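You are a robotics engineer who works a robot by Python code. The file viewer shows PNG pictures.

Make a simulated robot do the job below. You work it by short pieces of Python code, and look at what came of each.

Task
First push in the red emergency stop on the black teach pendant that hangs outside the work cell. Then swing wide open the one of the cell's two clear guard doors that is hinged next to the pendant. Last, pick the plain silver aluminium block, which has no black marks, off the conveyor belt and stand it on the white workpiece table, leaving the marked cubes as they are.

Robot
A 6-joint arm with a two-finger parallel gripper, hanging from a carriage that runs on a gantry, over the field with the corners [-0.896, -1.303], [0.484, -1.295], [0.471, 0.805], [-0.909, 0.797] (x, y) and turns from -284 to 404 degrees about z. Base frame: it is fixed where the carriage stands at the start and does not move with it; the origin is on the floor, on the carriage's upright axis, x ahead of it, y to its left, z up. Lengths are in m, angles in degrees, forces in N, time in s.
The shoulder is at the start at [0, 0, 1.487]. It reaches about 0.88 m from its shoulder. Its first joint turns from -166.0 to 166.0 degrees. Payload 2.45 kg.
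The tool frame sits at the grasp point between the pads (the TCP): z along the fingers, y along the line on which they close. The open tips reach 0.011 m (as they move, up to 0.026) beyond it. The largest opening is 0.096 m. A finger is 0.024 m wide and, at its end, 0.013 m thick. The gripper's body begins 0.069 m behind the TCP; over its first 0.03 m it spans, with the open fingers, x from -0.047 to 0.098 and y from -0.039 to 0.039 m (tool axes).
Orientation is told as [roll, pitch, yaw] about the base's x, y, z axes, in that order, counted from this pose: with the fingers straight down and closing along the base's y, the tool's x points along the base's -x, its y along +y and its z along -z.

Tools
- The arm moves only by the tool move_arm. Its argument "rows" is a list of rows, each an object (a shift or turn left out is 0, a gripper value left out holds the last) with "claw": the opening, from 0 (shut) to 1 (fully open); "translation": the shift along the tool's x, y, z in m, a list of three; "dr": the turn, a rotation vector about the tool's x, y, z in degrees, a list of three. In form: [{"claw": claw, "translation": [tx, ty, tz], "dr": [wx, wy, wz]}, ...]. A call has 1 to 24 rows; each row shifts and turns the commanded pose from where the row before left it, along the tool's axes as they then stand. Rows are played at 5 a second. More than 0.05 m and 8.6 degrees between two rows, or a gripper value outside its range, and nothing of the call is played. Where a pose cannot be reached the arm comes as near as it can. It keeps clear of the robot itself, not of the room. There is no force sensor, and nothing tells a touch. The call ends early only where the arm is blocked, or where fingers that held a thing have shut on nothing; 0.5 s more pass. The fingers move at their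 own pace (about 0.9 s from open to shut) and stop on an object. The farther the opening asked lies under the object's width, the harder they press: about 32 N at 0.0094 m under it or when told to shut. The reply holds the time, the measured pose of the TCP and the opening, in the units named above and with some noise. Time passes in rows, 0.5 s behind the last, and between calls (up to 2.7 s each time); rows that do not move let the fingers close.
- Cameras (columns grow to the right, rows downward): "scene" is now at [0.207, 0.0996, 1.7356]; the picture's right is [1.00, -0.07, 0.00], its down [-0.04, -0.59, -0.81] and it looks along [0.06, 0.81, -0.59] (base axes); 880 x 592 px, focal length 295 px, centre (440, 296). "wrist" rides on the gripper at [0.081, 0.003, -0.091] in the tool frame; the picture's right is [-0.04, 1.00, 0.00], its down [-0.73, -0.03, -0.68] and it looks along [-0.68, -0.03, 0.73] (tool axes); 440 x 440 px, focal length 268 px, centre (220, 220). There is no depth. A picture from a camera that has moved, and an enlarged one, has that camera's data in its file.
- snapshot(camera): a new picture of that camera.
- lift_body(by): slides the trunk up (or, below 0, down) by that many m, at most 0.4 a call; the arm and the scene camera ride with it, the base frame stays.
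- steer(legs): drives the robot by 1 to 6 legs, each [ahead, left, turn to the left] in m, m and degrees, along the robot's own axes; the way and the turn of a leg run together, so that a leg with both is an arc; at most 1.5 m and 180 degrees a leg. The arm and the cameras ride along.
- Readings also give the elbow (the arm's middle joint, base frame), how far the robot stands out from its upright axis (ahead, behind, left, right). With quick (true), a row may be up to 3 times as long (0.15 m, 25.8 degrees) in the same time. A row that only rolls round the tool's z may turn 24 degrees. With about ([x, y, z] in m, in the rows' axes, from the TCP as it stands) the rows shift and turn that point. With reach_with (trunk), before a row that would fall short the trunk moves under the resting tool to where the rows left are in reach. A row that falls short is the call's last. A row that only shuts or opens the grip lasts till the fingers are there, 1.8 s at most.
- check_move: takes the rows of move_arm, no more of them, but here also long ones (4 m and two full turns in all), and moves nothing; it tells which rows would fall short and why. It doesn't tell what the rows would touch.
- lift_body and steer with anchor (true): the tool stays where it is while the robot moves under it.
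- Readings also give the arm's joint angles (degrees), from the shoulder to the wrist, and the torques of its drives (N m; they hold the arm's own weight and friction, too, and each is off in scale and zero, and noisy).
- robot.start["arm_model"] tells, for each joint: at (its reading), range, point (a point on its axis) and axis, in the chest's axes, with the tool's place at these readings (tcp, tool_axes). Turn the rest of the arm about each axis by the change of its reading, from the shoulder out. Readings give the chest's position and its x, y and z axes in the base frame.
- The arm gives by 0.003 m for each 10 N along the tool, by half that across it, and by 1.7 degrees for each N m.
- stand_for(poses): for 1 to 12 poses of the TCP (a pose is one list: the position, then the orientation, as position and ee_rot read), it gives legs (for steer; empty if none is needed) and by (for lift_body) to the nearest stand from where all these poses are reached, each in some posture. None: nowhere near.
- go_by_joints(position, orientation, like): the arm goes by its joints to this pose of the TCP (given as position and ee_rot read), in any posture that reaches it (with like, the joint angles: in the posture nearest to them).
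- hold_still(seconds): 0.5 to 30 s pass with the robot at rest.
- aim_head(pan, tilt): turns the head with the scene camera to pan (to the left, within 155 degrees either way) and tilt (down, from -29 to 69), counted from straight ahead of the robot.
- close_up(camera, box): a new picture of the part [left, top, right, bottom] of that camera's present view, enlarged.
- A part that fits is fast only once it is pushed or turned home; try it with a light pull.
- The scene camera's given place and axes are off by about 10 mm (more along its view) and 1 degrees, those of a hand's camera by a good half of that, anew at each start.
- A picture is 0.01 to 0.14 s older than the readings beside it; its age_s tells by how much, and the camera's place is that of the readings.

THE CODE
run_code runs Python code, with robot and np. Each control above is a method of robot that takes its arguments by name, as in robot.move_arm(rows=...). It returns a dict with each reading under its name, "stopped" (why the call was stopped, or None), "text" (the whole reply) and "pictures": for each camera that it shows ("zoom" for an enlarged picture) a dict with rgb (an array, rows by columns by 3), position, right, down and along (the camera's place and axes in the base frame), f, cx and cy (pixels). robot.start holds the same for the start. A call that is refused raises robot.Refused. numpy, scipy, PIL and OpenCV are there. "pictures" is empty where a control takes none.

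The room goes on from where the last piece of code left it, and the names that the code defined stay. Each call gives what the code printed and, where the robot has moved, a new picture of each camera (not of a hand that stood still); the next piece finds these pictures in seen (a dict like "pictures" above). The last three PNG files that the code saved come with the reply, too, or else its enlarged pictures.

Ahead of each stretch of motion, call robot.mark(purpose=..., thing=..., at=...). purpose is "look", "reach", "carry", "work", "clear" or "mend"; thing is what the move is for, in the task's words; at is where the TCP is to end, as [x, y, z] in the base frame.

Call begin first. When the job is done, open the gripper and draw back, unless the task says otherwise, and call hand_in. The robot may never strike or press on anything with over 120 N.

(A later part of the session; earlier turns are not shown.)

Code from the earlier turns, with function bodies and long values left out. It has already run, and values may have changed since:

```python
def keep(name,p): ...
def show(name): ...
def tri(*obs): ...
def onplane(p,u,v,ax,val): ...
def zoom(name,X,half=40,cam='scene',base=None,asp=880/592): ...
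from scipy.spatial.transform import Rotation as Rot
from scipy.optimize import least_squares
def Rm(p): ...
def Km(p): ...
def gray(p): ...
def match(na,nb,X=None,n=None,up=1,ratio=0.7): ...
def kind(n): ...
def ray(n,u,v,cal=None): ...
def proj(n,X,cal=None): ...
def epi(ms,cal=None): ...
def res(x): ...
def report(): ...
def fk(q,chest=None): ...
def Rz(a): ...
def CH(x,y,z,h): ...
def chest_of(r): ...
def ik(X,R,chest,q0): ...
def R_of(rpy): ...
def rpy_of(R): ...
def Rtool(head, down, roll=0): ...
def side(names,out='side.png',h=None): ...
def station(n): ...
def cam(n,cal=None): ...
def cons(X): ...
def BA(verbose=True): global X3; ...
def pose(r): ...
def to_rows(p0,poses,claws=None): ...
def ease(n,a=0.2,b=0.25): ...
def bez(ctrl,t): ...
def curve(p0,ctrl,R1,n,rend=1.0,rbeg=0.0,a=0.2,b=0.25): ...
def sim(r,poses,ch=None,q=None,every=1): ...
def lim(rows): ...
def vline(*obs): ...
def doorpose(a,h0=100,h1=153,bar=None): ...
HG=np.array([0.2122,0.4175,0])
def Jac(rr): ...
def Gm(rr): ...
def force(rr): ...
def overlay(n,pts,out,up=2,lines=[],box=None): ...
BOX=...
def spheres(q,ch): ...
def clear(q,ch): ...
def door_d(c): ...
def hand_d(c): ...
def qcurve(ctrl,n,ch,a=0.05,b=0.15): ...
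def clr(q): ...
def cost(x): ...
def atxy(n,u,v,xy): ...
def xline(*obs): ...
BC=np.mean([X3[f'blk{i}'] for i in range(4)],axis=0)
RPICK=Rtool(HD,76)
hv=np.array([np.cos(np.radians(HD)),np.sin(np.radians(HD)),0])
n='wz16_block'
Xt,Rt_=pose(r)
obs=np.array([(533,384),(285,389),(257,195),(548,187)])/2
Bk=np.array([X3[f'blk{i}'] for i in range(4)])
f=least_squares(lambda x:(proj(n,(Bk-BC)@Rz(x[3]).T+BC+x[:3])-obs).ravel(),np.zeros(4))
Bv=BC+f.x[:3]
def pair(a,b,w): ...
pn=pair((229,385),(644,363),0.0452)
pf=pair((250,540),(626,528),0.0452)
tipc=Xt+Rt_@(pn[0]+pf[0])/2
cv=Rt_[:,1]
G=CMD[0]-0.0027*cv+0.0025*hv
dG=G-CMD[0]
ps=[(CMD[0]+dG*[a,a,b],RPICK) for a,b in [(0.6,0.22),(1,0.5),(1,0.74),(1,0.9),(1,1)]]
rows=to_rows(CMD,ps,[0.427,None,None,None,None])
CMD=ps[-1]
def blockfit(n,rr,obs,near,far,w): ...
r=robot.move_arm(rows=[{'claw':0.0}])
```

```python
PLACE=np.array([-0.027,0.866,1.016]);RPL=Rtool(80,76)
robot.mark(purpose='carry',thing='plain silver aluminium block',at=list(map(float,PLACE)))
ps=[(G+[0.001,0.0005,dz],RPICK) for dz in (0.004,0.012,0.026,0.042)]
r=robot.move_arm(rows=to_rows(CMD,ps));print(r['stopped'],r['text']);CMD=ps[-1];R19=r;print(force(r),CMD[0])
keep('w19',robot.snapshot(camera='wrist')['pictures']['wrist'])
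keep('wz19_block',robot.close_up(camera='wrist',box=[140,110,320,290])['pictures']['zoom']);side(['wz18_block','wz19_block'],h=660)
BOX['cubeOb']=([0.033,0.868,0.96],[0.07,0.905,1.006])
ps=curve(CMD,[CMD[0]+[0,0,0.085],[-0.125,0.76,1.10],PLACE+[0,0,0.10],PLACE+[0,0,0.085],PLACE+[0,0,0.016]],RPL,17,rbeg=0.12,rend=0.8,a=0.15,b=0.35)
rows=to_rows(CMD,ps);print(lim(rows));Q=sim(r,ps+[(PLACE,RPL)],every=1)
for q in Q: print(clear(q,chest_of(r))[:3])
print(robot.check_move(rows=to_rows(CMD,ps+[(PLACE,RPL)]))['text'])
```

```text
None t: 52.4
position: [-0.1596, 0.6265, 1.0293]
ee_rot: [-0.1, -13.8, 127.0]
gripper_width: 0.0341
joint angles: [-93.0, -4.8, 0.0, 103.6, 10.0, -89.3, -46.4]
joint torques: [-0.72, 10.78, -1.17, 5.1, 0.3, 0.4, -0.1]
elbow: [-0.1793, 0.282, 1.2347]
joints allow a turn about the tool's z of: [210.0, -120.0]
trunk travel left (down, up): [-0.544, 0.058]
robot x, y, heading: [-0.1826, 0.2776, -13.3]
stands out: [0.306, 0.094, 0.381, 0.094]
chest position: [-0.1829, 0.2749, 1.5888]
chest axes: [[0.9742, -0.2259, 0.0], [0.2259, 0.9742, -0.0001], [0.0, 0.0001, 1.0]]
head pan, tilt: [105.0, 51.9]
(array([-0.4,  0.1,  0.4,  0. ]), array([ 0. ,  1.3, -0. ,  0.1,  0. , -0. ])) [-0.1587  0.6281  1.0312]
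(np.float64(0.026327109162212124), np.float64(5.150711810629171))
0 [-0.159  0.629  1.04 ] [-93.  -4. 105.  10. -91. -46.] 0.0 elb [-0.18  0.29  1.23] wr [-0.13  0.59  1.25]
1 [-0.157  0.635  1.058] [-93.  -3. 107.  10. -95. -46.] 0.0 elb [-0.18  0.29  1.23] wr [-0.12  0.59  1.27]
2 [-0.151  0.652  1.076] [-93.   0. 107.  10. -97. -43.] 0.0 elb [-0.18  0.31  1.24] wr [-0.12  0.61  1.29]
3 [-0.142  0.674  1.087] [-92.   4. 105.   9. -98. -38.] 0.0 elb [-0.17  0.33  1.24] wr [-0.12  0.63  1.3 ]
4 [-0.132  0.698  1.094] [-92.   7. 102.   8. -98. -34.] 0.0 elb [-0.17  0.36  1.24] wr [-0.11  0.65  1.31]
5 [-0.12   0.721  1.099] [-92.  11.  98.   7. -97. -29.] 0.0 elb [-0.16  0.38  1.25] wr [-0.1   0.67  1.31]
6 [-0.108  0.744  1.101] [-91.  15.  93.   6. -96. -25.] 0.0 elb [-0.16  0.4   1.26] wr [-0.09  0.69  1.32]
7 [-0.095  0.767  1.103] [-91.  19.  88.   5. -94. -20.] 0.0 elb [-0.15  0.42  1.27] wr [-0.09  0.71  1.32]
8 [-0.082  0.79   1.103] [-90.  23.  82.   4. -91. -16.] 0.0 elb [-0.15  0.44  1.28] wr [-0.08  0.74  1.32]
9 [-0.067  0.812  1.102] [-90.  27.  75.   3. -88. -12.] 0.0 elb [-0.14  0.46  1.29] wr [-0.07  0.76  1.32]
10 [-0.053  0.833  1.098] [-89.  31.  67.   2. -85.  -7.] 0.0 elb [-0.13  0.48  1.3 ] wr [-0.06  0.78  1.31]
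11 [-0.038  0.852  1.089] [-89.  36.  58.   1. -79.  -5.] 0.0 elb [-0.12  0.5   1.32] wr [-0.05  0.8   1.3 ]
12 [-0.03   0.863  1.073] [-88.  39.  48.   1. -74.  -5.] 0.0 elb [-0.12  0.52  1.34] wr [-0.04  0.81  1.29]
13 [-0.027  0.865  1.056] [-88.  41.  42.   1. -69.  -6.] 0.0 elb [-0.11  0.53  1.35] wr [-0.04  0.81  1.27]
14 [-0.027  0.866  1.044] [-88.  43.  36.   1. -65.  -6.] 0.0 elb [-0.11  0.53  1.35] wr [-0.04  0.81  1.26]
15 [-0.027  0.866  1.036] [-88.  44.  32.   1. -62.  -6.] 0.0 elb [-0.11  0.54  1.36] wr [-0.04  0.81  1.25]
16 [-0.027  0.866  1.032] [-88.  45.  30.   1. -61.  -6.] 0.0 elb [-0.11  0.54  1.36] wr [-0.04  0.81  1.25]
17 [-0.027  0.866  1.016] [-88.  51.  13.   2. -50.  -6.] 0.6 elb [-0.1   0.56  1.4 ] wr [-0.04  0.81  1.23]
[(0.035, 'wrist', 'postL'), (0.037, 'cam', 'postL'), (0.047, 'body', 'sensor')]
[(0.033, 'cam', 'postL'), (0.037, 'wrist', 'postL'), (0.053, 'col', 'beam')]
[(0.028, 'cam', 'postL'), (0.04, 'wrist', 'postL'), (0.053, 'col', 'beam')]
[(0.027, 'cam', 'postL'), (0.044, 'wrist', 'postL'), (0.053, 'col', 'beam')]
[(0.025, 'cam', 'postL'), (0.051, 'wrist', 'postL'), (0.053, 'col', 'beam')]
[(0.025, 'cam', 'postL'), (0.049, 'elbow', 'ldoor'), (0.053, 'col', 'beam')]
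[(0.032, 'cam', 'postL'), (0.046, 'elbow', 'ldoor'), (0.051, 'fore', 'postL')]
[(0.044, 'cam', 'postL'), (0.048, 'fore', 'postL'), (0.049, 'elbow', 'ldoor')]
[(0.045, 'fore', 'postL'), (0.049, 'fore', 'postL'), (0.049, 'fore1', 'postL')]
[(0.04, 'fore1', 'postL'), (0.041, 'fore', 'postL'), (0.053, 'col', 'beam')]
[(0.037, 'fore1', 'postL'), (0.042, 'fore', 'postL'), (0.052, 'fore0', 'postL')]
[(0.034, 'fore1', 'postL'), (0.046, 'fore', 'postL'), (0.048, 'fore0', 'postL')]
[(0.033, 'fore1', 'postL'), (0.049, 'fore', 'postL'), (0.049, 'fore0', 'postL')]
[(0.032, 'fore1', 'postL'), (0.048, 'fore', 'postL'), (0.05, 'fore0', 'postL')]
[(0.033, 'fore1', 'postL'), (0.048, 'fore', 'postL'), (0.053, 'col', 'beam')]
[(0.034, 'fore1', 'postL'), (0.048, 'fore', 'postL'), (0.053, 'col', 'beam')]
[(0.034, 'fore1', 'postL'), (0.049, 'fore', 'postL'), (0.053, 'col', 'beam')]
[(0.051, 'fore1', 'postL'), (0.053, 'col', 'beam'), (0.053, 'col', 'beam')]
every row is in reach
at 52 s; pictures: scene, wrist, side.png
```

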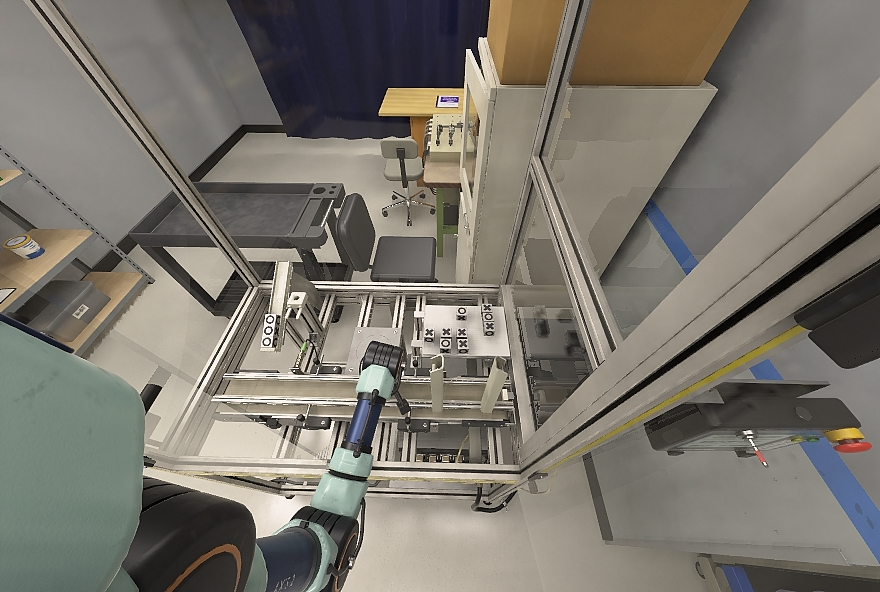

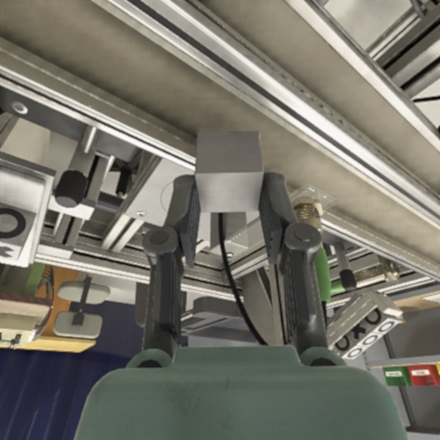

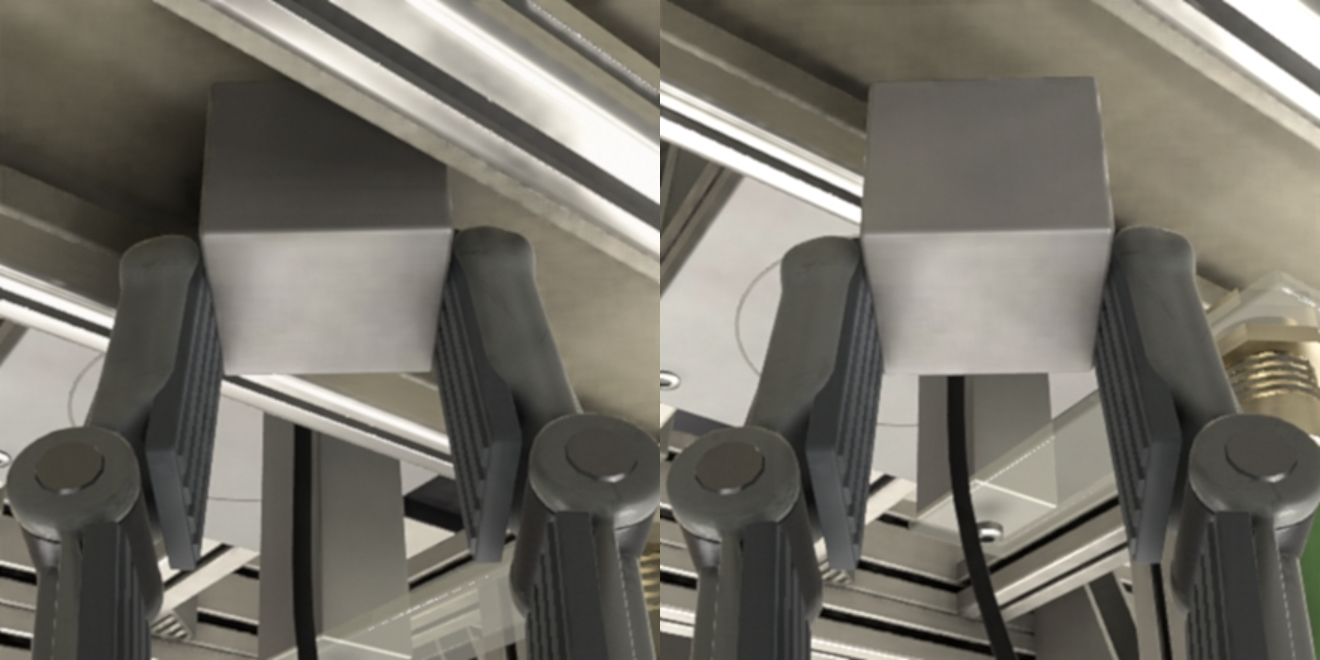

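```python
PLACE=np.array([-0.028,0.857,1.016])
ps=curve(CMD,[CMD[0]+[0,0.01,0.08],[-0.15,0.77,1.10],PLACE+[-0.01,0,0.10],PLACE+[0,0.004,0.085],PLACE+[0,0,0.016]],RPL,17,rbeg=0.03,rend=0.65,a=0.15,b=0.35)
rows=to_rows(CMD,ps);print(lim(rows));Q=sim(r,ps+[(PLACE,RPL)],every=2)
cs=[clear(q,chest_of(r))[0] for q in Q];print(sorted(cs)[:3])
def blockgap(X_):
    lo,hi=np.array(BOX['cubes']);c=X_+[0,0,-0.033];h=np.array([0.021,0.021,0.016])
    return np.linalg.norm(np.maximum(0,np.maximum(lo-(c+h),(c-h)-hi)))
print([round(blockgap(p[0]),3) for p in ps])
ck=robot.check_move(rows=rows)['text'];print(ck)
if 'every row' in ck and min(cs)[0]>0.024 and min(blockgap(p[0]) for p in ps)>0.012:
    robot.mark(purpose='carry',thing='plain silver aluminium block',at=list(map(float,PLACE)))
    r=robot.move_arm(rows=rows);print(r['stopped'],r['text']);CMD=ps[-1];R20=r;print(force(r),CMD[0])
    keep('s20',robot.snapshot(camera='scene')['pictures']['scene']);keep('w20',robot.snapshot(camera='wrist')['pictures']['wrist'])
    zoom('z20_tab',[0.0,0.8,1.0],50,base='s20');show('z20_tab')
    keep('wz20',robot.close_up(camera='wrist',box=[70,0,370,300])['pictures']['zoom']);side(['wz20'],h=880)
```

```text
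(np.float64(0.02578697412697838), np.float64(5.649167792302953))
0 [-0.159  0.63   1.04 ] [-93.  -4. 105.  10. -91. -46.] 0.0 elb [-0.18  0.29  1.23] wr [-0.13  0.59  1.25]
2 [-0.155  0.656  1.073] [-94.   0. 107.   8. -96. -35.] 0.0 elb [-0.18  0.31  1.23] wr [-0.13  0.61  1.29]
4 [-0.14   0.702  1.092] [-95.   7. 102.   6. -96. -24.] 0.0 elb [-0.17  0.35  1.24] wr [-0.13  0.65  1.31]
6 [-0.119  0.748  1.1  ] [-94.  15.  93.   3. -94. -14.] 0.0 elb [-0.16  0.4   1.26] wr [-0.11  0.69  1.32]
8 [-0.092  0.792  1.103] [-93.  22.  82.   1. -91.  -4.] 0.0 elb [-0.15  0.44  1.28] wr [-0.1   0.74  1.32]
10 [-0.059  0.832  1.098] [-91.  30.  68.   1. -85.  -3.] 0.0 elb [-0.14  0.48  1.3 ] wr [-0.07  0.78  1.31]
12 [-0.032  0.856  1.072] [-88.  37.  52.   1. -75.  -5.] 0.0 elb [-0.12  0.51  1.33] wr [-0.04  0.8   1.29]
14 [-0.028  0.858  1.044] [-88.  40.  42.   1. -68.  -6.] 0.0 elb [-0.12  0.52  1.34] wr [-0.04  0.8   1.26]
16 [-0.028  0.857  1.032] [-88.  41.  37.   1. -64.  -6.] 0.0 elb [-0.11  0.52  1.34] wr [-0.04  0.8   1.25]
17 [-0.028  0.857  1.016] [-88.  43.  29.   2. -59.  -6.] 0.0 elb [-0.11  0.54  1.36] wr [-0.04  0.8   1.23]
[(0.026, 'fore1', 'postL'), (0.026, 'fore1', 'postL'), (0.027, 'fore1', 'postL')]
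[np.float64(0.112), np.float64(0.105), np.float64(0.091), np.float64(0.076), np.float64(0.063), np.float64(0.057), np.float64(0.052), np.float64(0.048), np.float64(0.047), np.float64(0.046), np.float64(0.042), np.float64(0.032), np.float64(0.021), np.float64(0.015), np.float64(0.015), np.float64(0.014), np.float64(0.014)]
every row is in reach
None t: 56.2
position: [-0.0276, 0.8566, 1.0302]
ee_rot: [-0.1, -14.0, 80.0]
gripper_width: 0.0341
joint angles: [-87.7, 40.2, 0.0, 38.1, 1.3, -64.3, -5.8]
joint torques: [-0.81, 26.1, -1.2, 5.49, -0.05, 0.43, -0.04]
elbow: [-0.1156, 0.5243, 1.3443]
joints allow a turn about the tool's z of: [170.0, -160.0]
trunk travel left (down, up): [-0.544, 0.058]
robot x, y, heading: [-0.1826, 0.2776, -13.3]
stands out: [0.306, 0.094, 0.627, 0.094]
chest position: [-0.1829, 0.2749, 1.5888]
chest axes: [[0.9742, -0.2259, 0.0], [0.2259, 0.9742, -0.0001], [0.0, 0.0001, 1.0]]
head pan, tilt: [105.0, 51.9]
(array([ 0. , -0.8,  2. , -0. ]), array([-0. ,  0.3,  0.6, -0.1, -0.1,  0. ])) [-0.028  0.857  1.032]
at 56 s; pictures: scene, wrist, z20_tab.png, side.png
```

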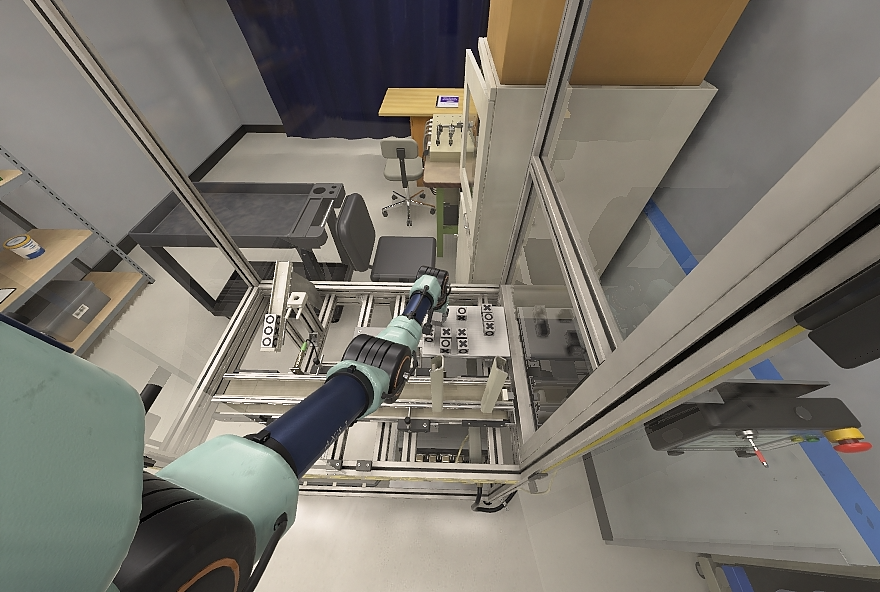

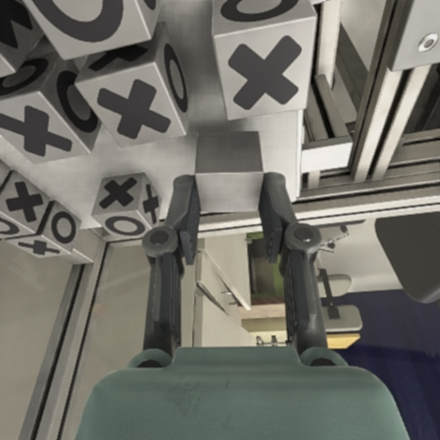

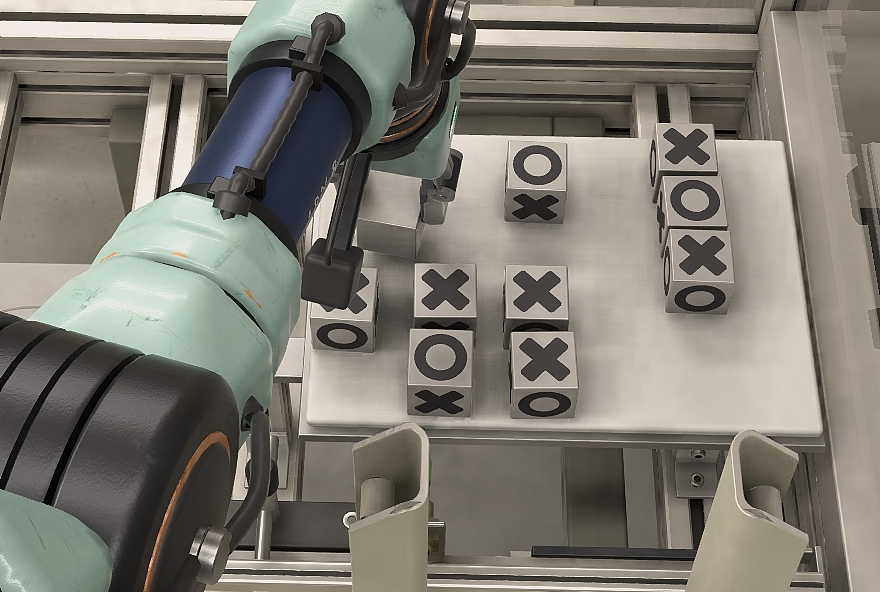

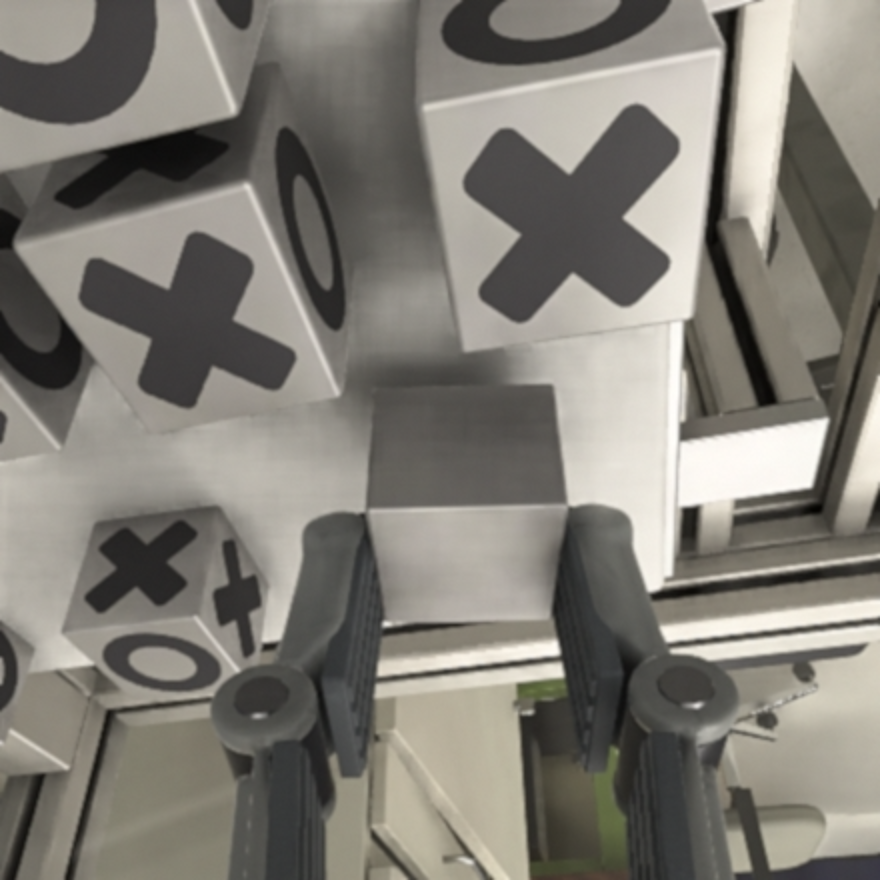

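```python
bb=tri(('wz20',375/2,388/2),('z20_tab',414,258));bt=tri(('wz20',367/2,508/2),('z20_tab',417,229))
cb=tri(('wz20',218/2,507/2),('z20_tab',503,220));cb2=tri(('wz20',96/2,521/2),('z20_tab',564,222));ct=tri(('wz20',198/2,617/2),('z20_tab',506,188))
print(bb,bt,cb,cb2,ct,sep='\n')
print('X2 back left top',tri(('wz20',338/2,396/2),('z20_tab',415,263)),'X1 back right top',tri(('wz20',464/2,351/2),('z20_tab',378,267)))
```

```text
(array([-0.0161,  0.8295,  0.9927]), [0.0008, 0.0008])
(array([-0.0145,  0.8334,  1.0163]), [0.0006, 0.0006])
(array([0.0336, 0.8673, 0.9757]), [0.0009, 0.0009])
(array([0.0688, 0.8705, 0.9704]), [0.0009, 0.0009])
(array([0.0341, 0.8686, 1.0061]), [0.0008, 0.0008])
X2 back left top (array([-0.0153,  0.8147,  1.0117]), [0.0005, 0.0005]) X1 back right top (array([-0.0348,  0.8105,  1.0129]), [0.0007, 0.0007])
at 56 s; pictures: none, as the robot has not moved
```

```python
Xt,Rt_=pose(R19);n='wz19_block'
obs=(np.array([(1093,371),(885,374),(862,235),(1113,228),(871,84),(1094,76)])-[660,0])/1.5
def cornersB(x):
    w=0.0336/2;l=x[6]/2
    L=np.array([[l,w,0],[l,-w,0],[-l,-w,0],[-l,w,0],[-l,-w,-x[5]],[-l,w,-x[5]]])
    return L@(Rz(x[3])@Rot.from_euler('y',x[4],degrees=True).as_matrix()).T+x[:3]
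f=least_squares(lambda x:np.r_[(proj(n,cornersB(x))-obs).ravel(),(x[6]-0.0336)/0.0005],[-0.16,0.627,1.01,127,0,0.031,0.0336]);print(f.x,f.fun.round(1))
Ct=(cornersB(f.x)-Xt)@Rt_
Xt,Rt_=pose(r);Cw=Ct@Rt_.T+Xt;print('block corners now',Cw)
pairs=[((338,396),(415,263),1.0045),((464,351),(378,267),1.0045),((693,318),(315,264),1.0045),((422,107),(376,319),1.0045),((720,48),(310,317),1.0045),((247,186),(414,317),1.0045),((18,243),(476,317),1.0045),((198,617),(506,188),1.0045),((218,507),(503,220),0.9675),((96,521),(564,222),0.9675)]
W=np.array([onplane('z15_tab',*b,2,z) for a,b,z in pairs]);U=np.array([a for a,b,z in pairs])/2
g=least_squares(lambda x:(proj('wz20',W+x)-U).ravel(),np.zeros(3));print(g.x,g.fun.round(1))
print('gap',Cw[4:,2].mean()-(0.9675+g.x[2]))
```

```text
[ -0.1598   0.6274   1.0105 126.8749   0.6273   0.0304   0.0335] [-0.6 -0.8  0.2  0.9  0.3  0.1  0.5 -0.2 -0.3 -0.2 -0.1  0.2 -0.3]
block corners now [[-0.0407  0.8768  1.0113]
 [-0.0076  0.8709  1.0113]
 [-0.0135  0.838   1.0115]
 [-0.0466  0.8439  1.0115]
 [-0.0135  0.8377  0.9811]
 [-0.0466  0.8436  0.9811]]
[ 0.0027  0.0017 -0.0011] [ 1.1 -0.5 -1.3  2.   2.9 -1.2 -7.5  7.1  1.1 -1.4  1.4 -4.8 -1.  -0.9  0.3  0.1  5.4 -2.   2.2  1. ]
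gap 0.014687552938826176
at 56 s; pictures: none, as the robot has not moved
```

```python
ps=[(CMD[0]+[0,0,-dz],RPL) for dz in (0.005,0.010,0.0135,0.0156)]
robot.mark(purpose='carry',thing='plain silver aluminium block',at=list(map(float,ps[-1][0])))
r=robot.move_arm(rows=to_rows(CMD,ps));print(r['stopped'],r['text']);CMD=ps[-1];R21=r;print(force(r),CMD[0])
keep('s21',robot.snapshot(camera='scene')['pictures']['scene']);keep('w21',robot.snapshot(camera='wrist')['pictures']['wrist'])
keep('wz21',robot.close_up(camera='wrist',box=[140,80,320,260])['pictures']['zoom']);side(['wz21'],h=880)
```

```text
None t: 57.3
position: [-0.028, 0.8563, 1.0188]
ee_rot: [-0.2, -14.0, 79.9]
gripper_width: 0.0341
joint angles: [-87.7, 42.2, 0.0, 31.8, 1.2, -60.0, -5.7]
joint torques: [-0.8, 23.21, -1.11, 3.97, -0.11, 0.55, -0.03]
elbow: [-0.1129, 0.5326, 1.3537]
joints allow a turn about the tool's z of: [170.0, -160.0]
trunk travel left (down, up): [-0.544, 0.058]
robot x, y, heading: [-0.1827, 0.2775, -13.3]
stands out: [0.306, 0.094, 0.627, 0.094]
chest position: [-0.1829, 0.275, 1.589]
chest axes: [[0.9742, -0.2258, 0.0], [0.2258, 0.9742, 0.0001], [0.0, -0.0001, 1.0]]
head pan, tilt: [105.0, 51.9]
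(array([ 0.7,  1.3, -4.7, -0. ]), array([-0. , -3. , -0.8, -0.1,  0.1,  0. ])) [-0.028   0.857   1.0164]
at 57 s; pictures: scene, wrist, side.png
```

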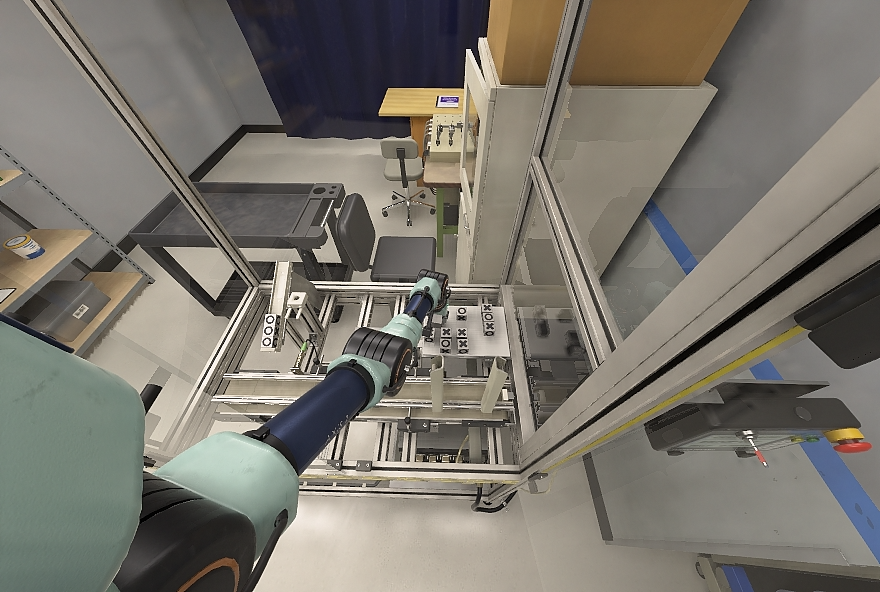

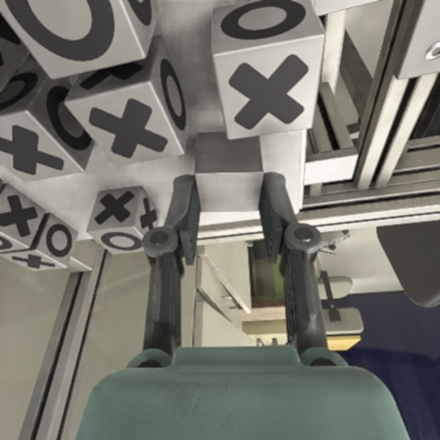

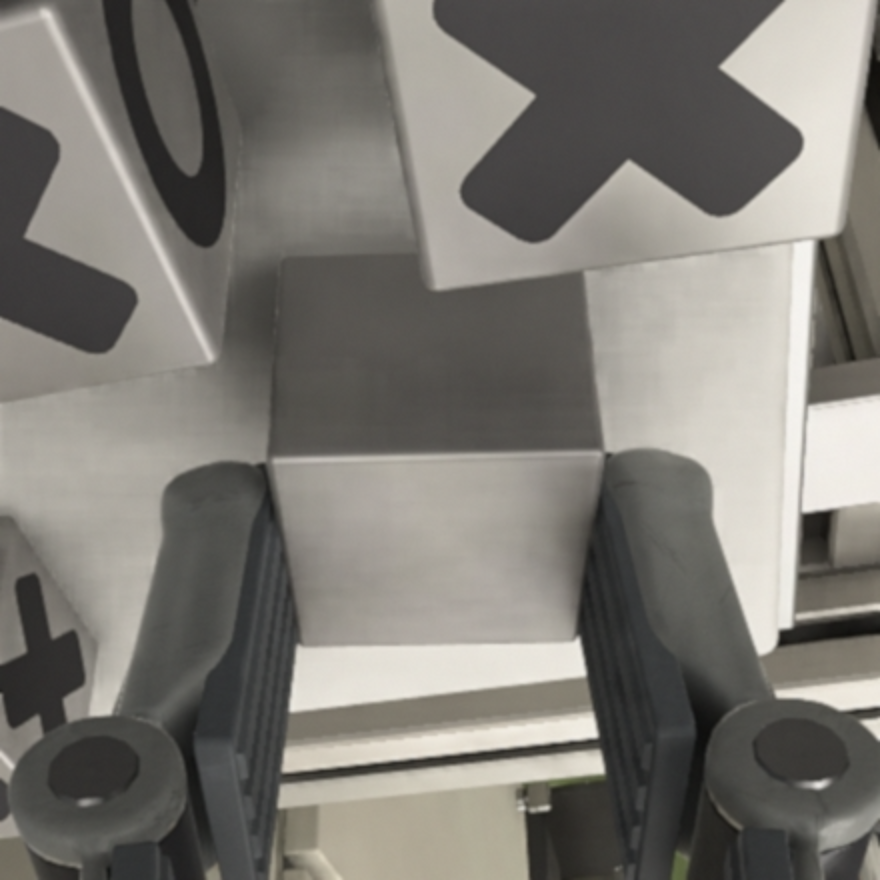

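```python
END=np.array([-0.15,0.59,1.105])
up=[(CMD[0]+[0,0,0.008],RPL),(CMD[0]+[0,0,0.026],RPL)]
ps=up+curve(up[-1],[up[-1][0]+[0,0,0.07],[-0.13,0.78,1.115],END],Rtool(85,76),13,a=0.08,b=0.25)
rows=[{'claw':0.5}]+to_rows(CMD,ps);print(lim(rows[1:]));Q=sim(r,ps,every=3)
cs=[clear(q,chest_of(r))[0] for q in Q];print(sorted(cs)[:3])
ck=robot.check_move(rows=rows)['text'];print(ck)
if 'every row' in ck and min(cs)[0]>0.024:
    robot.mark(purpose='clear',thing='plain silver aluminium block',at=list(map(float,END)))
    r=robot.move_arm(rows=rows);print(r['stopped'],r['text']);CMD=ps[-1];R22=r
    keep('s22',robot.snapshot(camera='scene')['pictures']['scene'])
    zoom('z22_tab',[0.0,0.8,1.0],50,base='s22');side(['z15_tab','z22_tab'])
    q=np.array(r['joint angles'])
    for y in np.arange(0.275,0.0,-0.05): print(round(y,2),clear(q,CH(-0.183,y,1.589,-13))[:2])
```

```text
(np.float64(0.029128350459908806), np.float64(0.4403197398726545))
0 [-0.028  0.857  1.024] [-88.  42.  34.   1. -62.  -6.] 0.0 elb [-0.11  0.53  1.35] wr [-0.04  0.8   1.24]
3 [-0.045  0.841  1.084] [-89.  33.  62.   1. -81.  -5.] 0.0 elb [-0.13  0.49  1.31] wr [-0.05  0.79  1.3 ]
6 [-0.094  0.773  1.107] [-93.  19.  88.   1. -93.  -2.] 0.0 elb [-0.16  0.42  1.27] wr [-0.1   0.72  1.32]
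9 [-0.129  0.693  1.109] [-96.   6. 107.   0. -99.  -1.] 0.0 elb [-0.17  0.35  1.24] wr [-0.14  0.64  1.32]
12 [-0.147  0.612  1.106] [ -97.   -7.  121.    0. -100.   -1.] 0.0 elb [-0.18  0.27  1.23] wr [-0.15  0.56  1.32]
14 [-0.15   0.59   1.105] [-97. -11. 124.   0. -99.  -1.] 0.0 elb [-0.19  0.24  1.23] wr [-0.15  0.54  1.32]
[(0.027, 'fore1', 'postL'), (0.027, 'fore1', 'postL'), (0.028, 'fore1', 'postL')]
every row is in reach
None t: 61.2
position: [-0.151, 0.5907, 1.1034]
ee_rot: [0.0, -14.3, 84.6]
gripper_width: 0.0486
joint angles: [-97.2, -11.4, 0.0, 123.9, 0.2, -98.2, -0.4]
joint torques: [-0.83, 7.31, -1.33, 4.84, -0.09, 0.4, -0.02]
elbow: [-0.1846, 0.2438, 1.2367]
joints allow a turn about the tool's z of: [170.0, -170.0]
trunk travel left (down, up): [-0.544, 0.058]
robot x, y, heading: [-0.1826, 0.2776, -13.3]
stands out: [0.306, 0.094, 0.341, 0.102]
chest position: [-0.1829, 0.275, 1.5888]
chest axes: [[0.9742, -0.2259, 0.0], [0.2259, 0.9742, 0.0], [0.0, 0.0, 1.0]]
head pan, tilt: [105.0, 51.9]
0.28 [(0.053, 'col', 'beam'), (0.053, 'col', 'beam')]
0.23 [(0.059, 'wrist', 'ldoor'), (0.063, 'fore', 'ldoor')]
0.18 [(0.048, 'wrist', 'ldoor'), (0.065, 'body', 'ldoor')]
0.13 [(0.056, 'wrist', 'ldoor'), (0.063, 'body', 'ldoor')]
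0.08 [(0.079, 'body', 'ldoor'), (0.082, 'wrist', 'ldoor')]
0.03 [(0.11, 'body', 'ldoor'), (0.119, 'wrist', 'ldoor')]
at 61 s; pictures: scene, wrist, side.png
```

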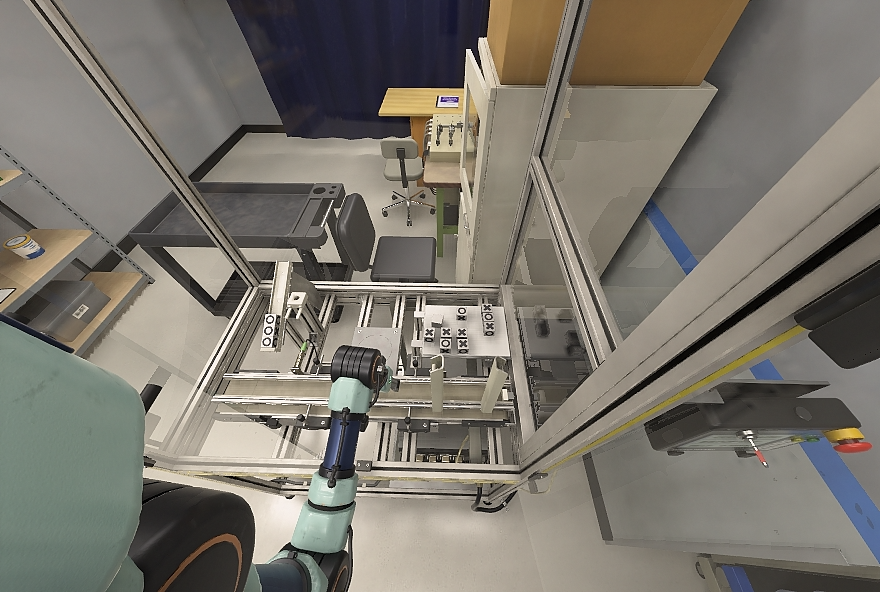

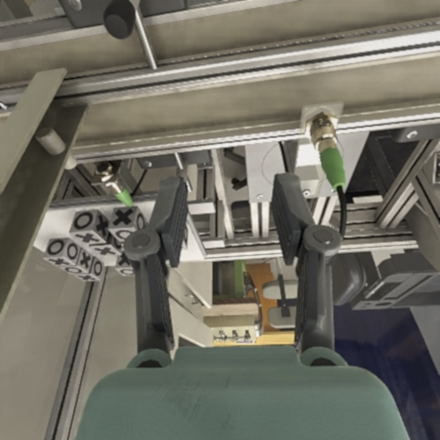

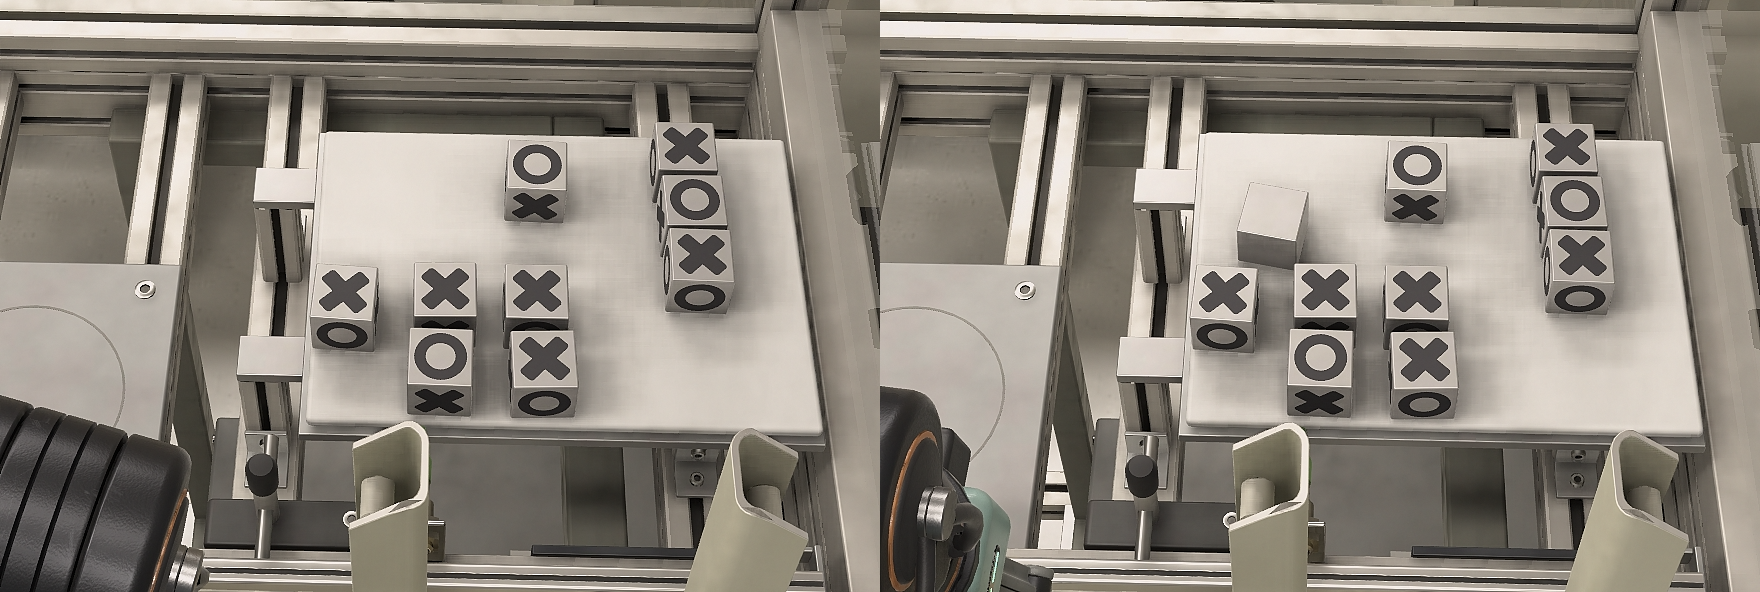

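```python
dw=np.array([0.01,-0.29,0]);d=Rz(13.05)@dw
robot.mark(purpose='clear',thing='work cell',at=list(map(float,pose(r)[0]+dw)))
r=robot.steer(legs=[[float(d[0]),float(d[1]),0]]);print(r['stopped'],r['position'],r['gripper_width'])
keep('s23',robot.snapshot(camera='scene')['pictures']['scene'])
zoom('z23_pend',[0.42,0.41,1.39],50,base='s23');zoom('z23_tab',[-0.05,0.75,1.0],55,base='s23')
for a in (95,100): print(a,proj('s23',HG+Rz(a)@(X3['signTR']-HG)))
```

```text
None [-0.1403, 0.3016, 1.1045] 0.0486
95 [779.9909 112.7989]
100 [803.9634 112.3357]
at 63 s; pictures: scene, wrist, 161_zoom.png, 162_zoom.png
```

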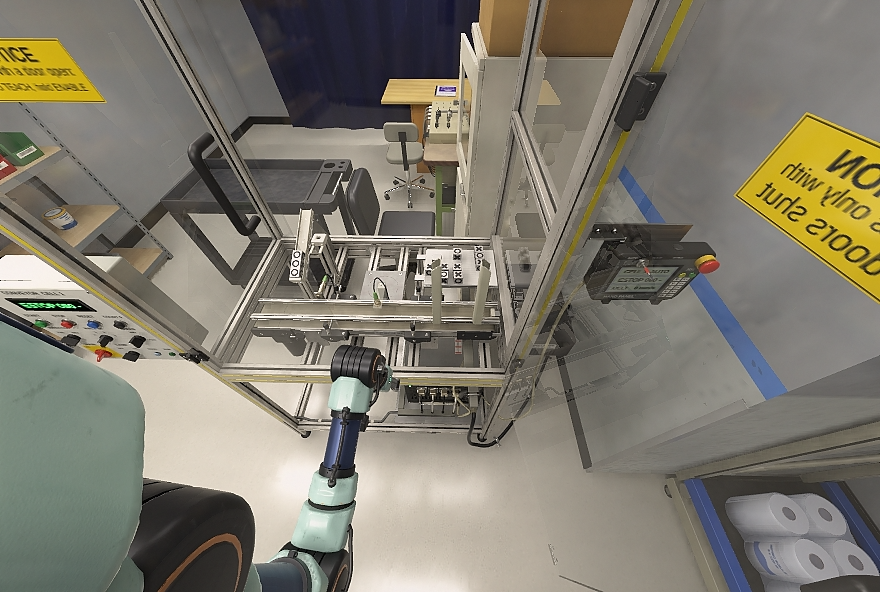

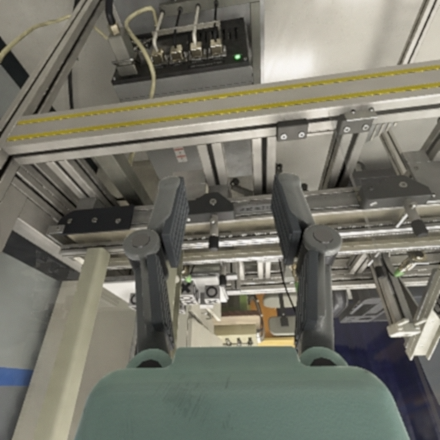

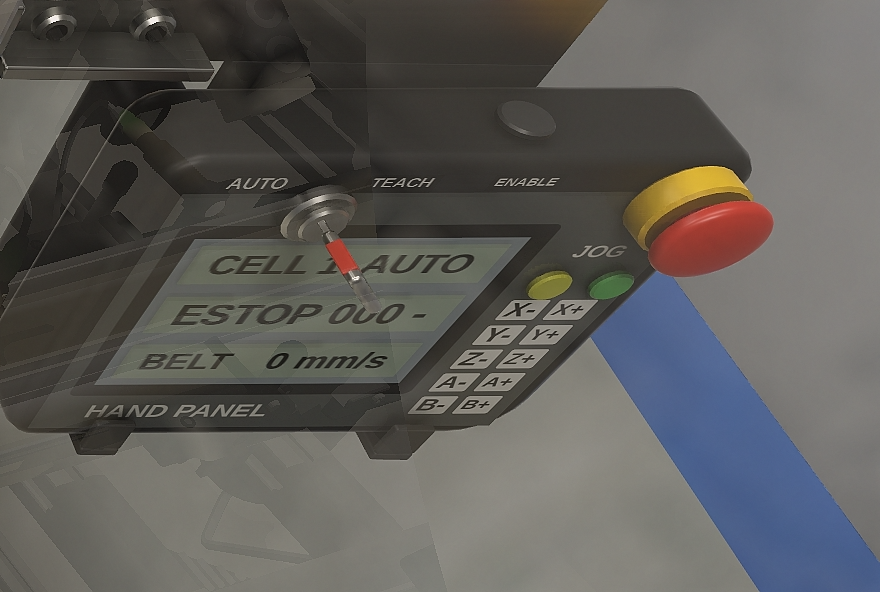

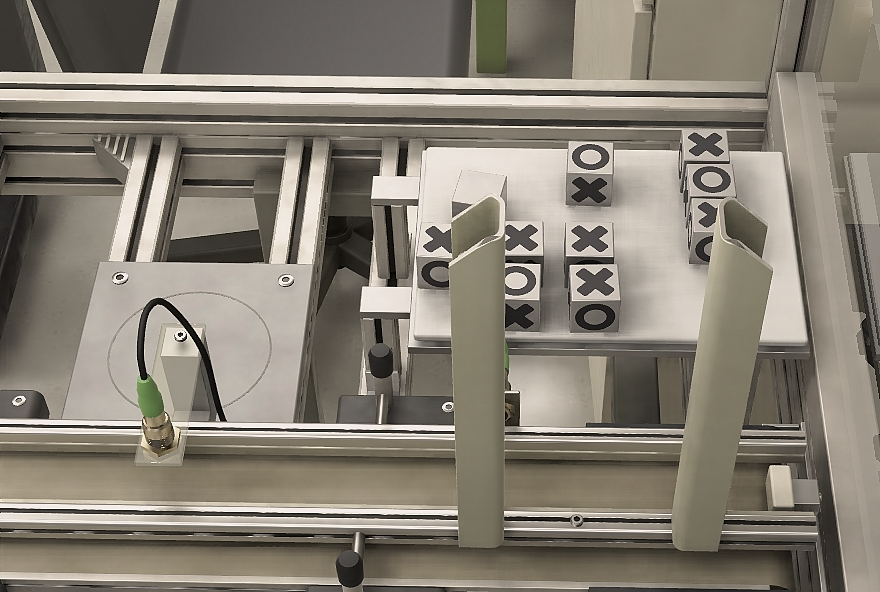

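Request:
hand_in()

```text
Handed in.
```

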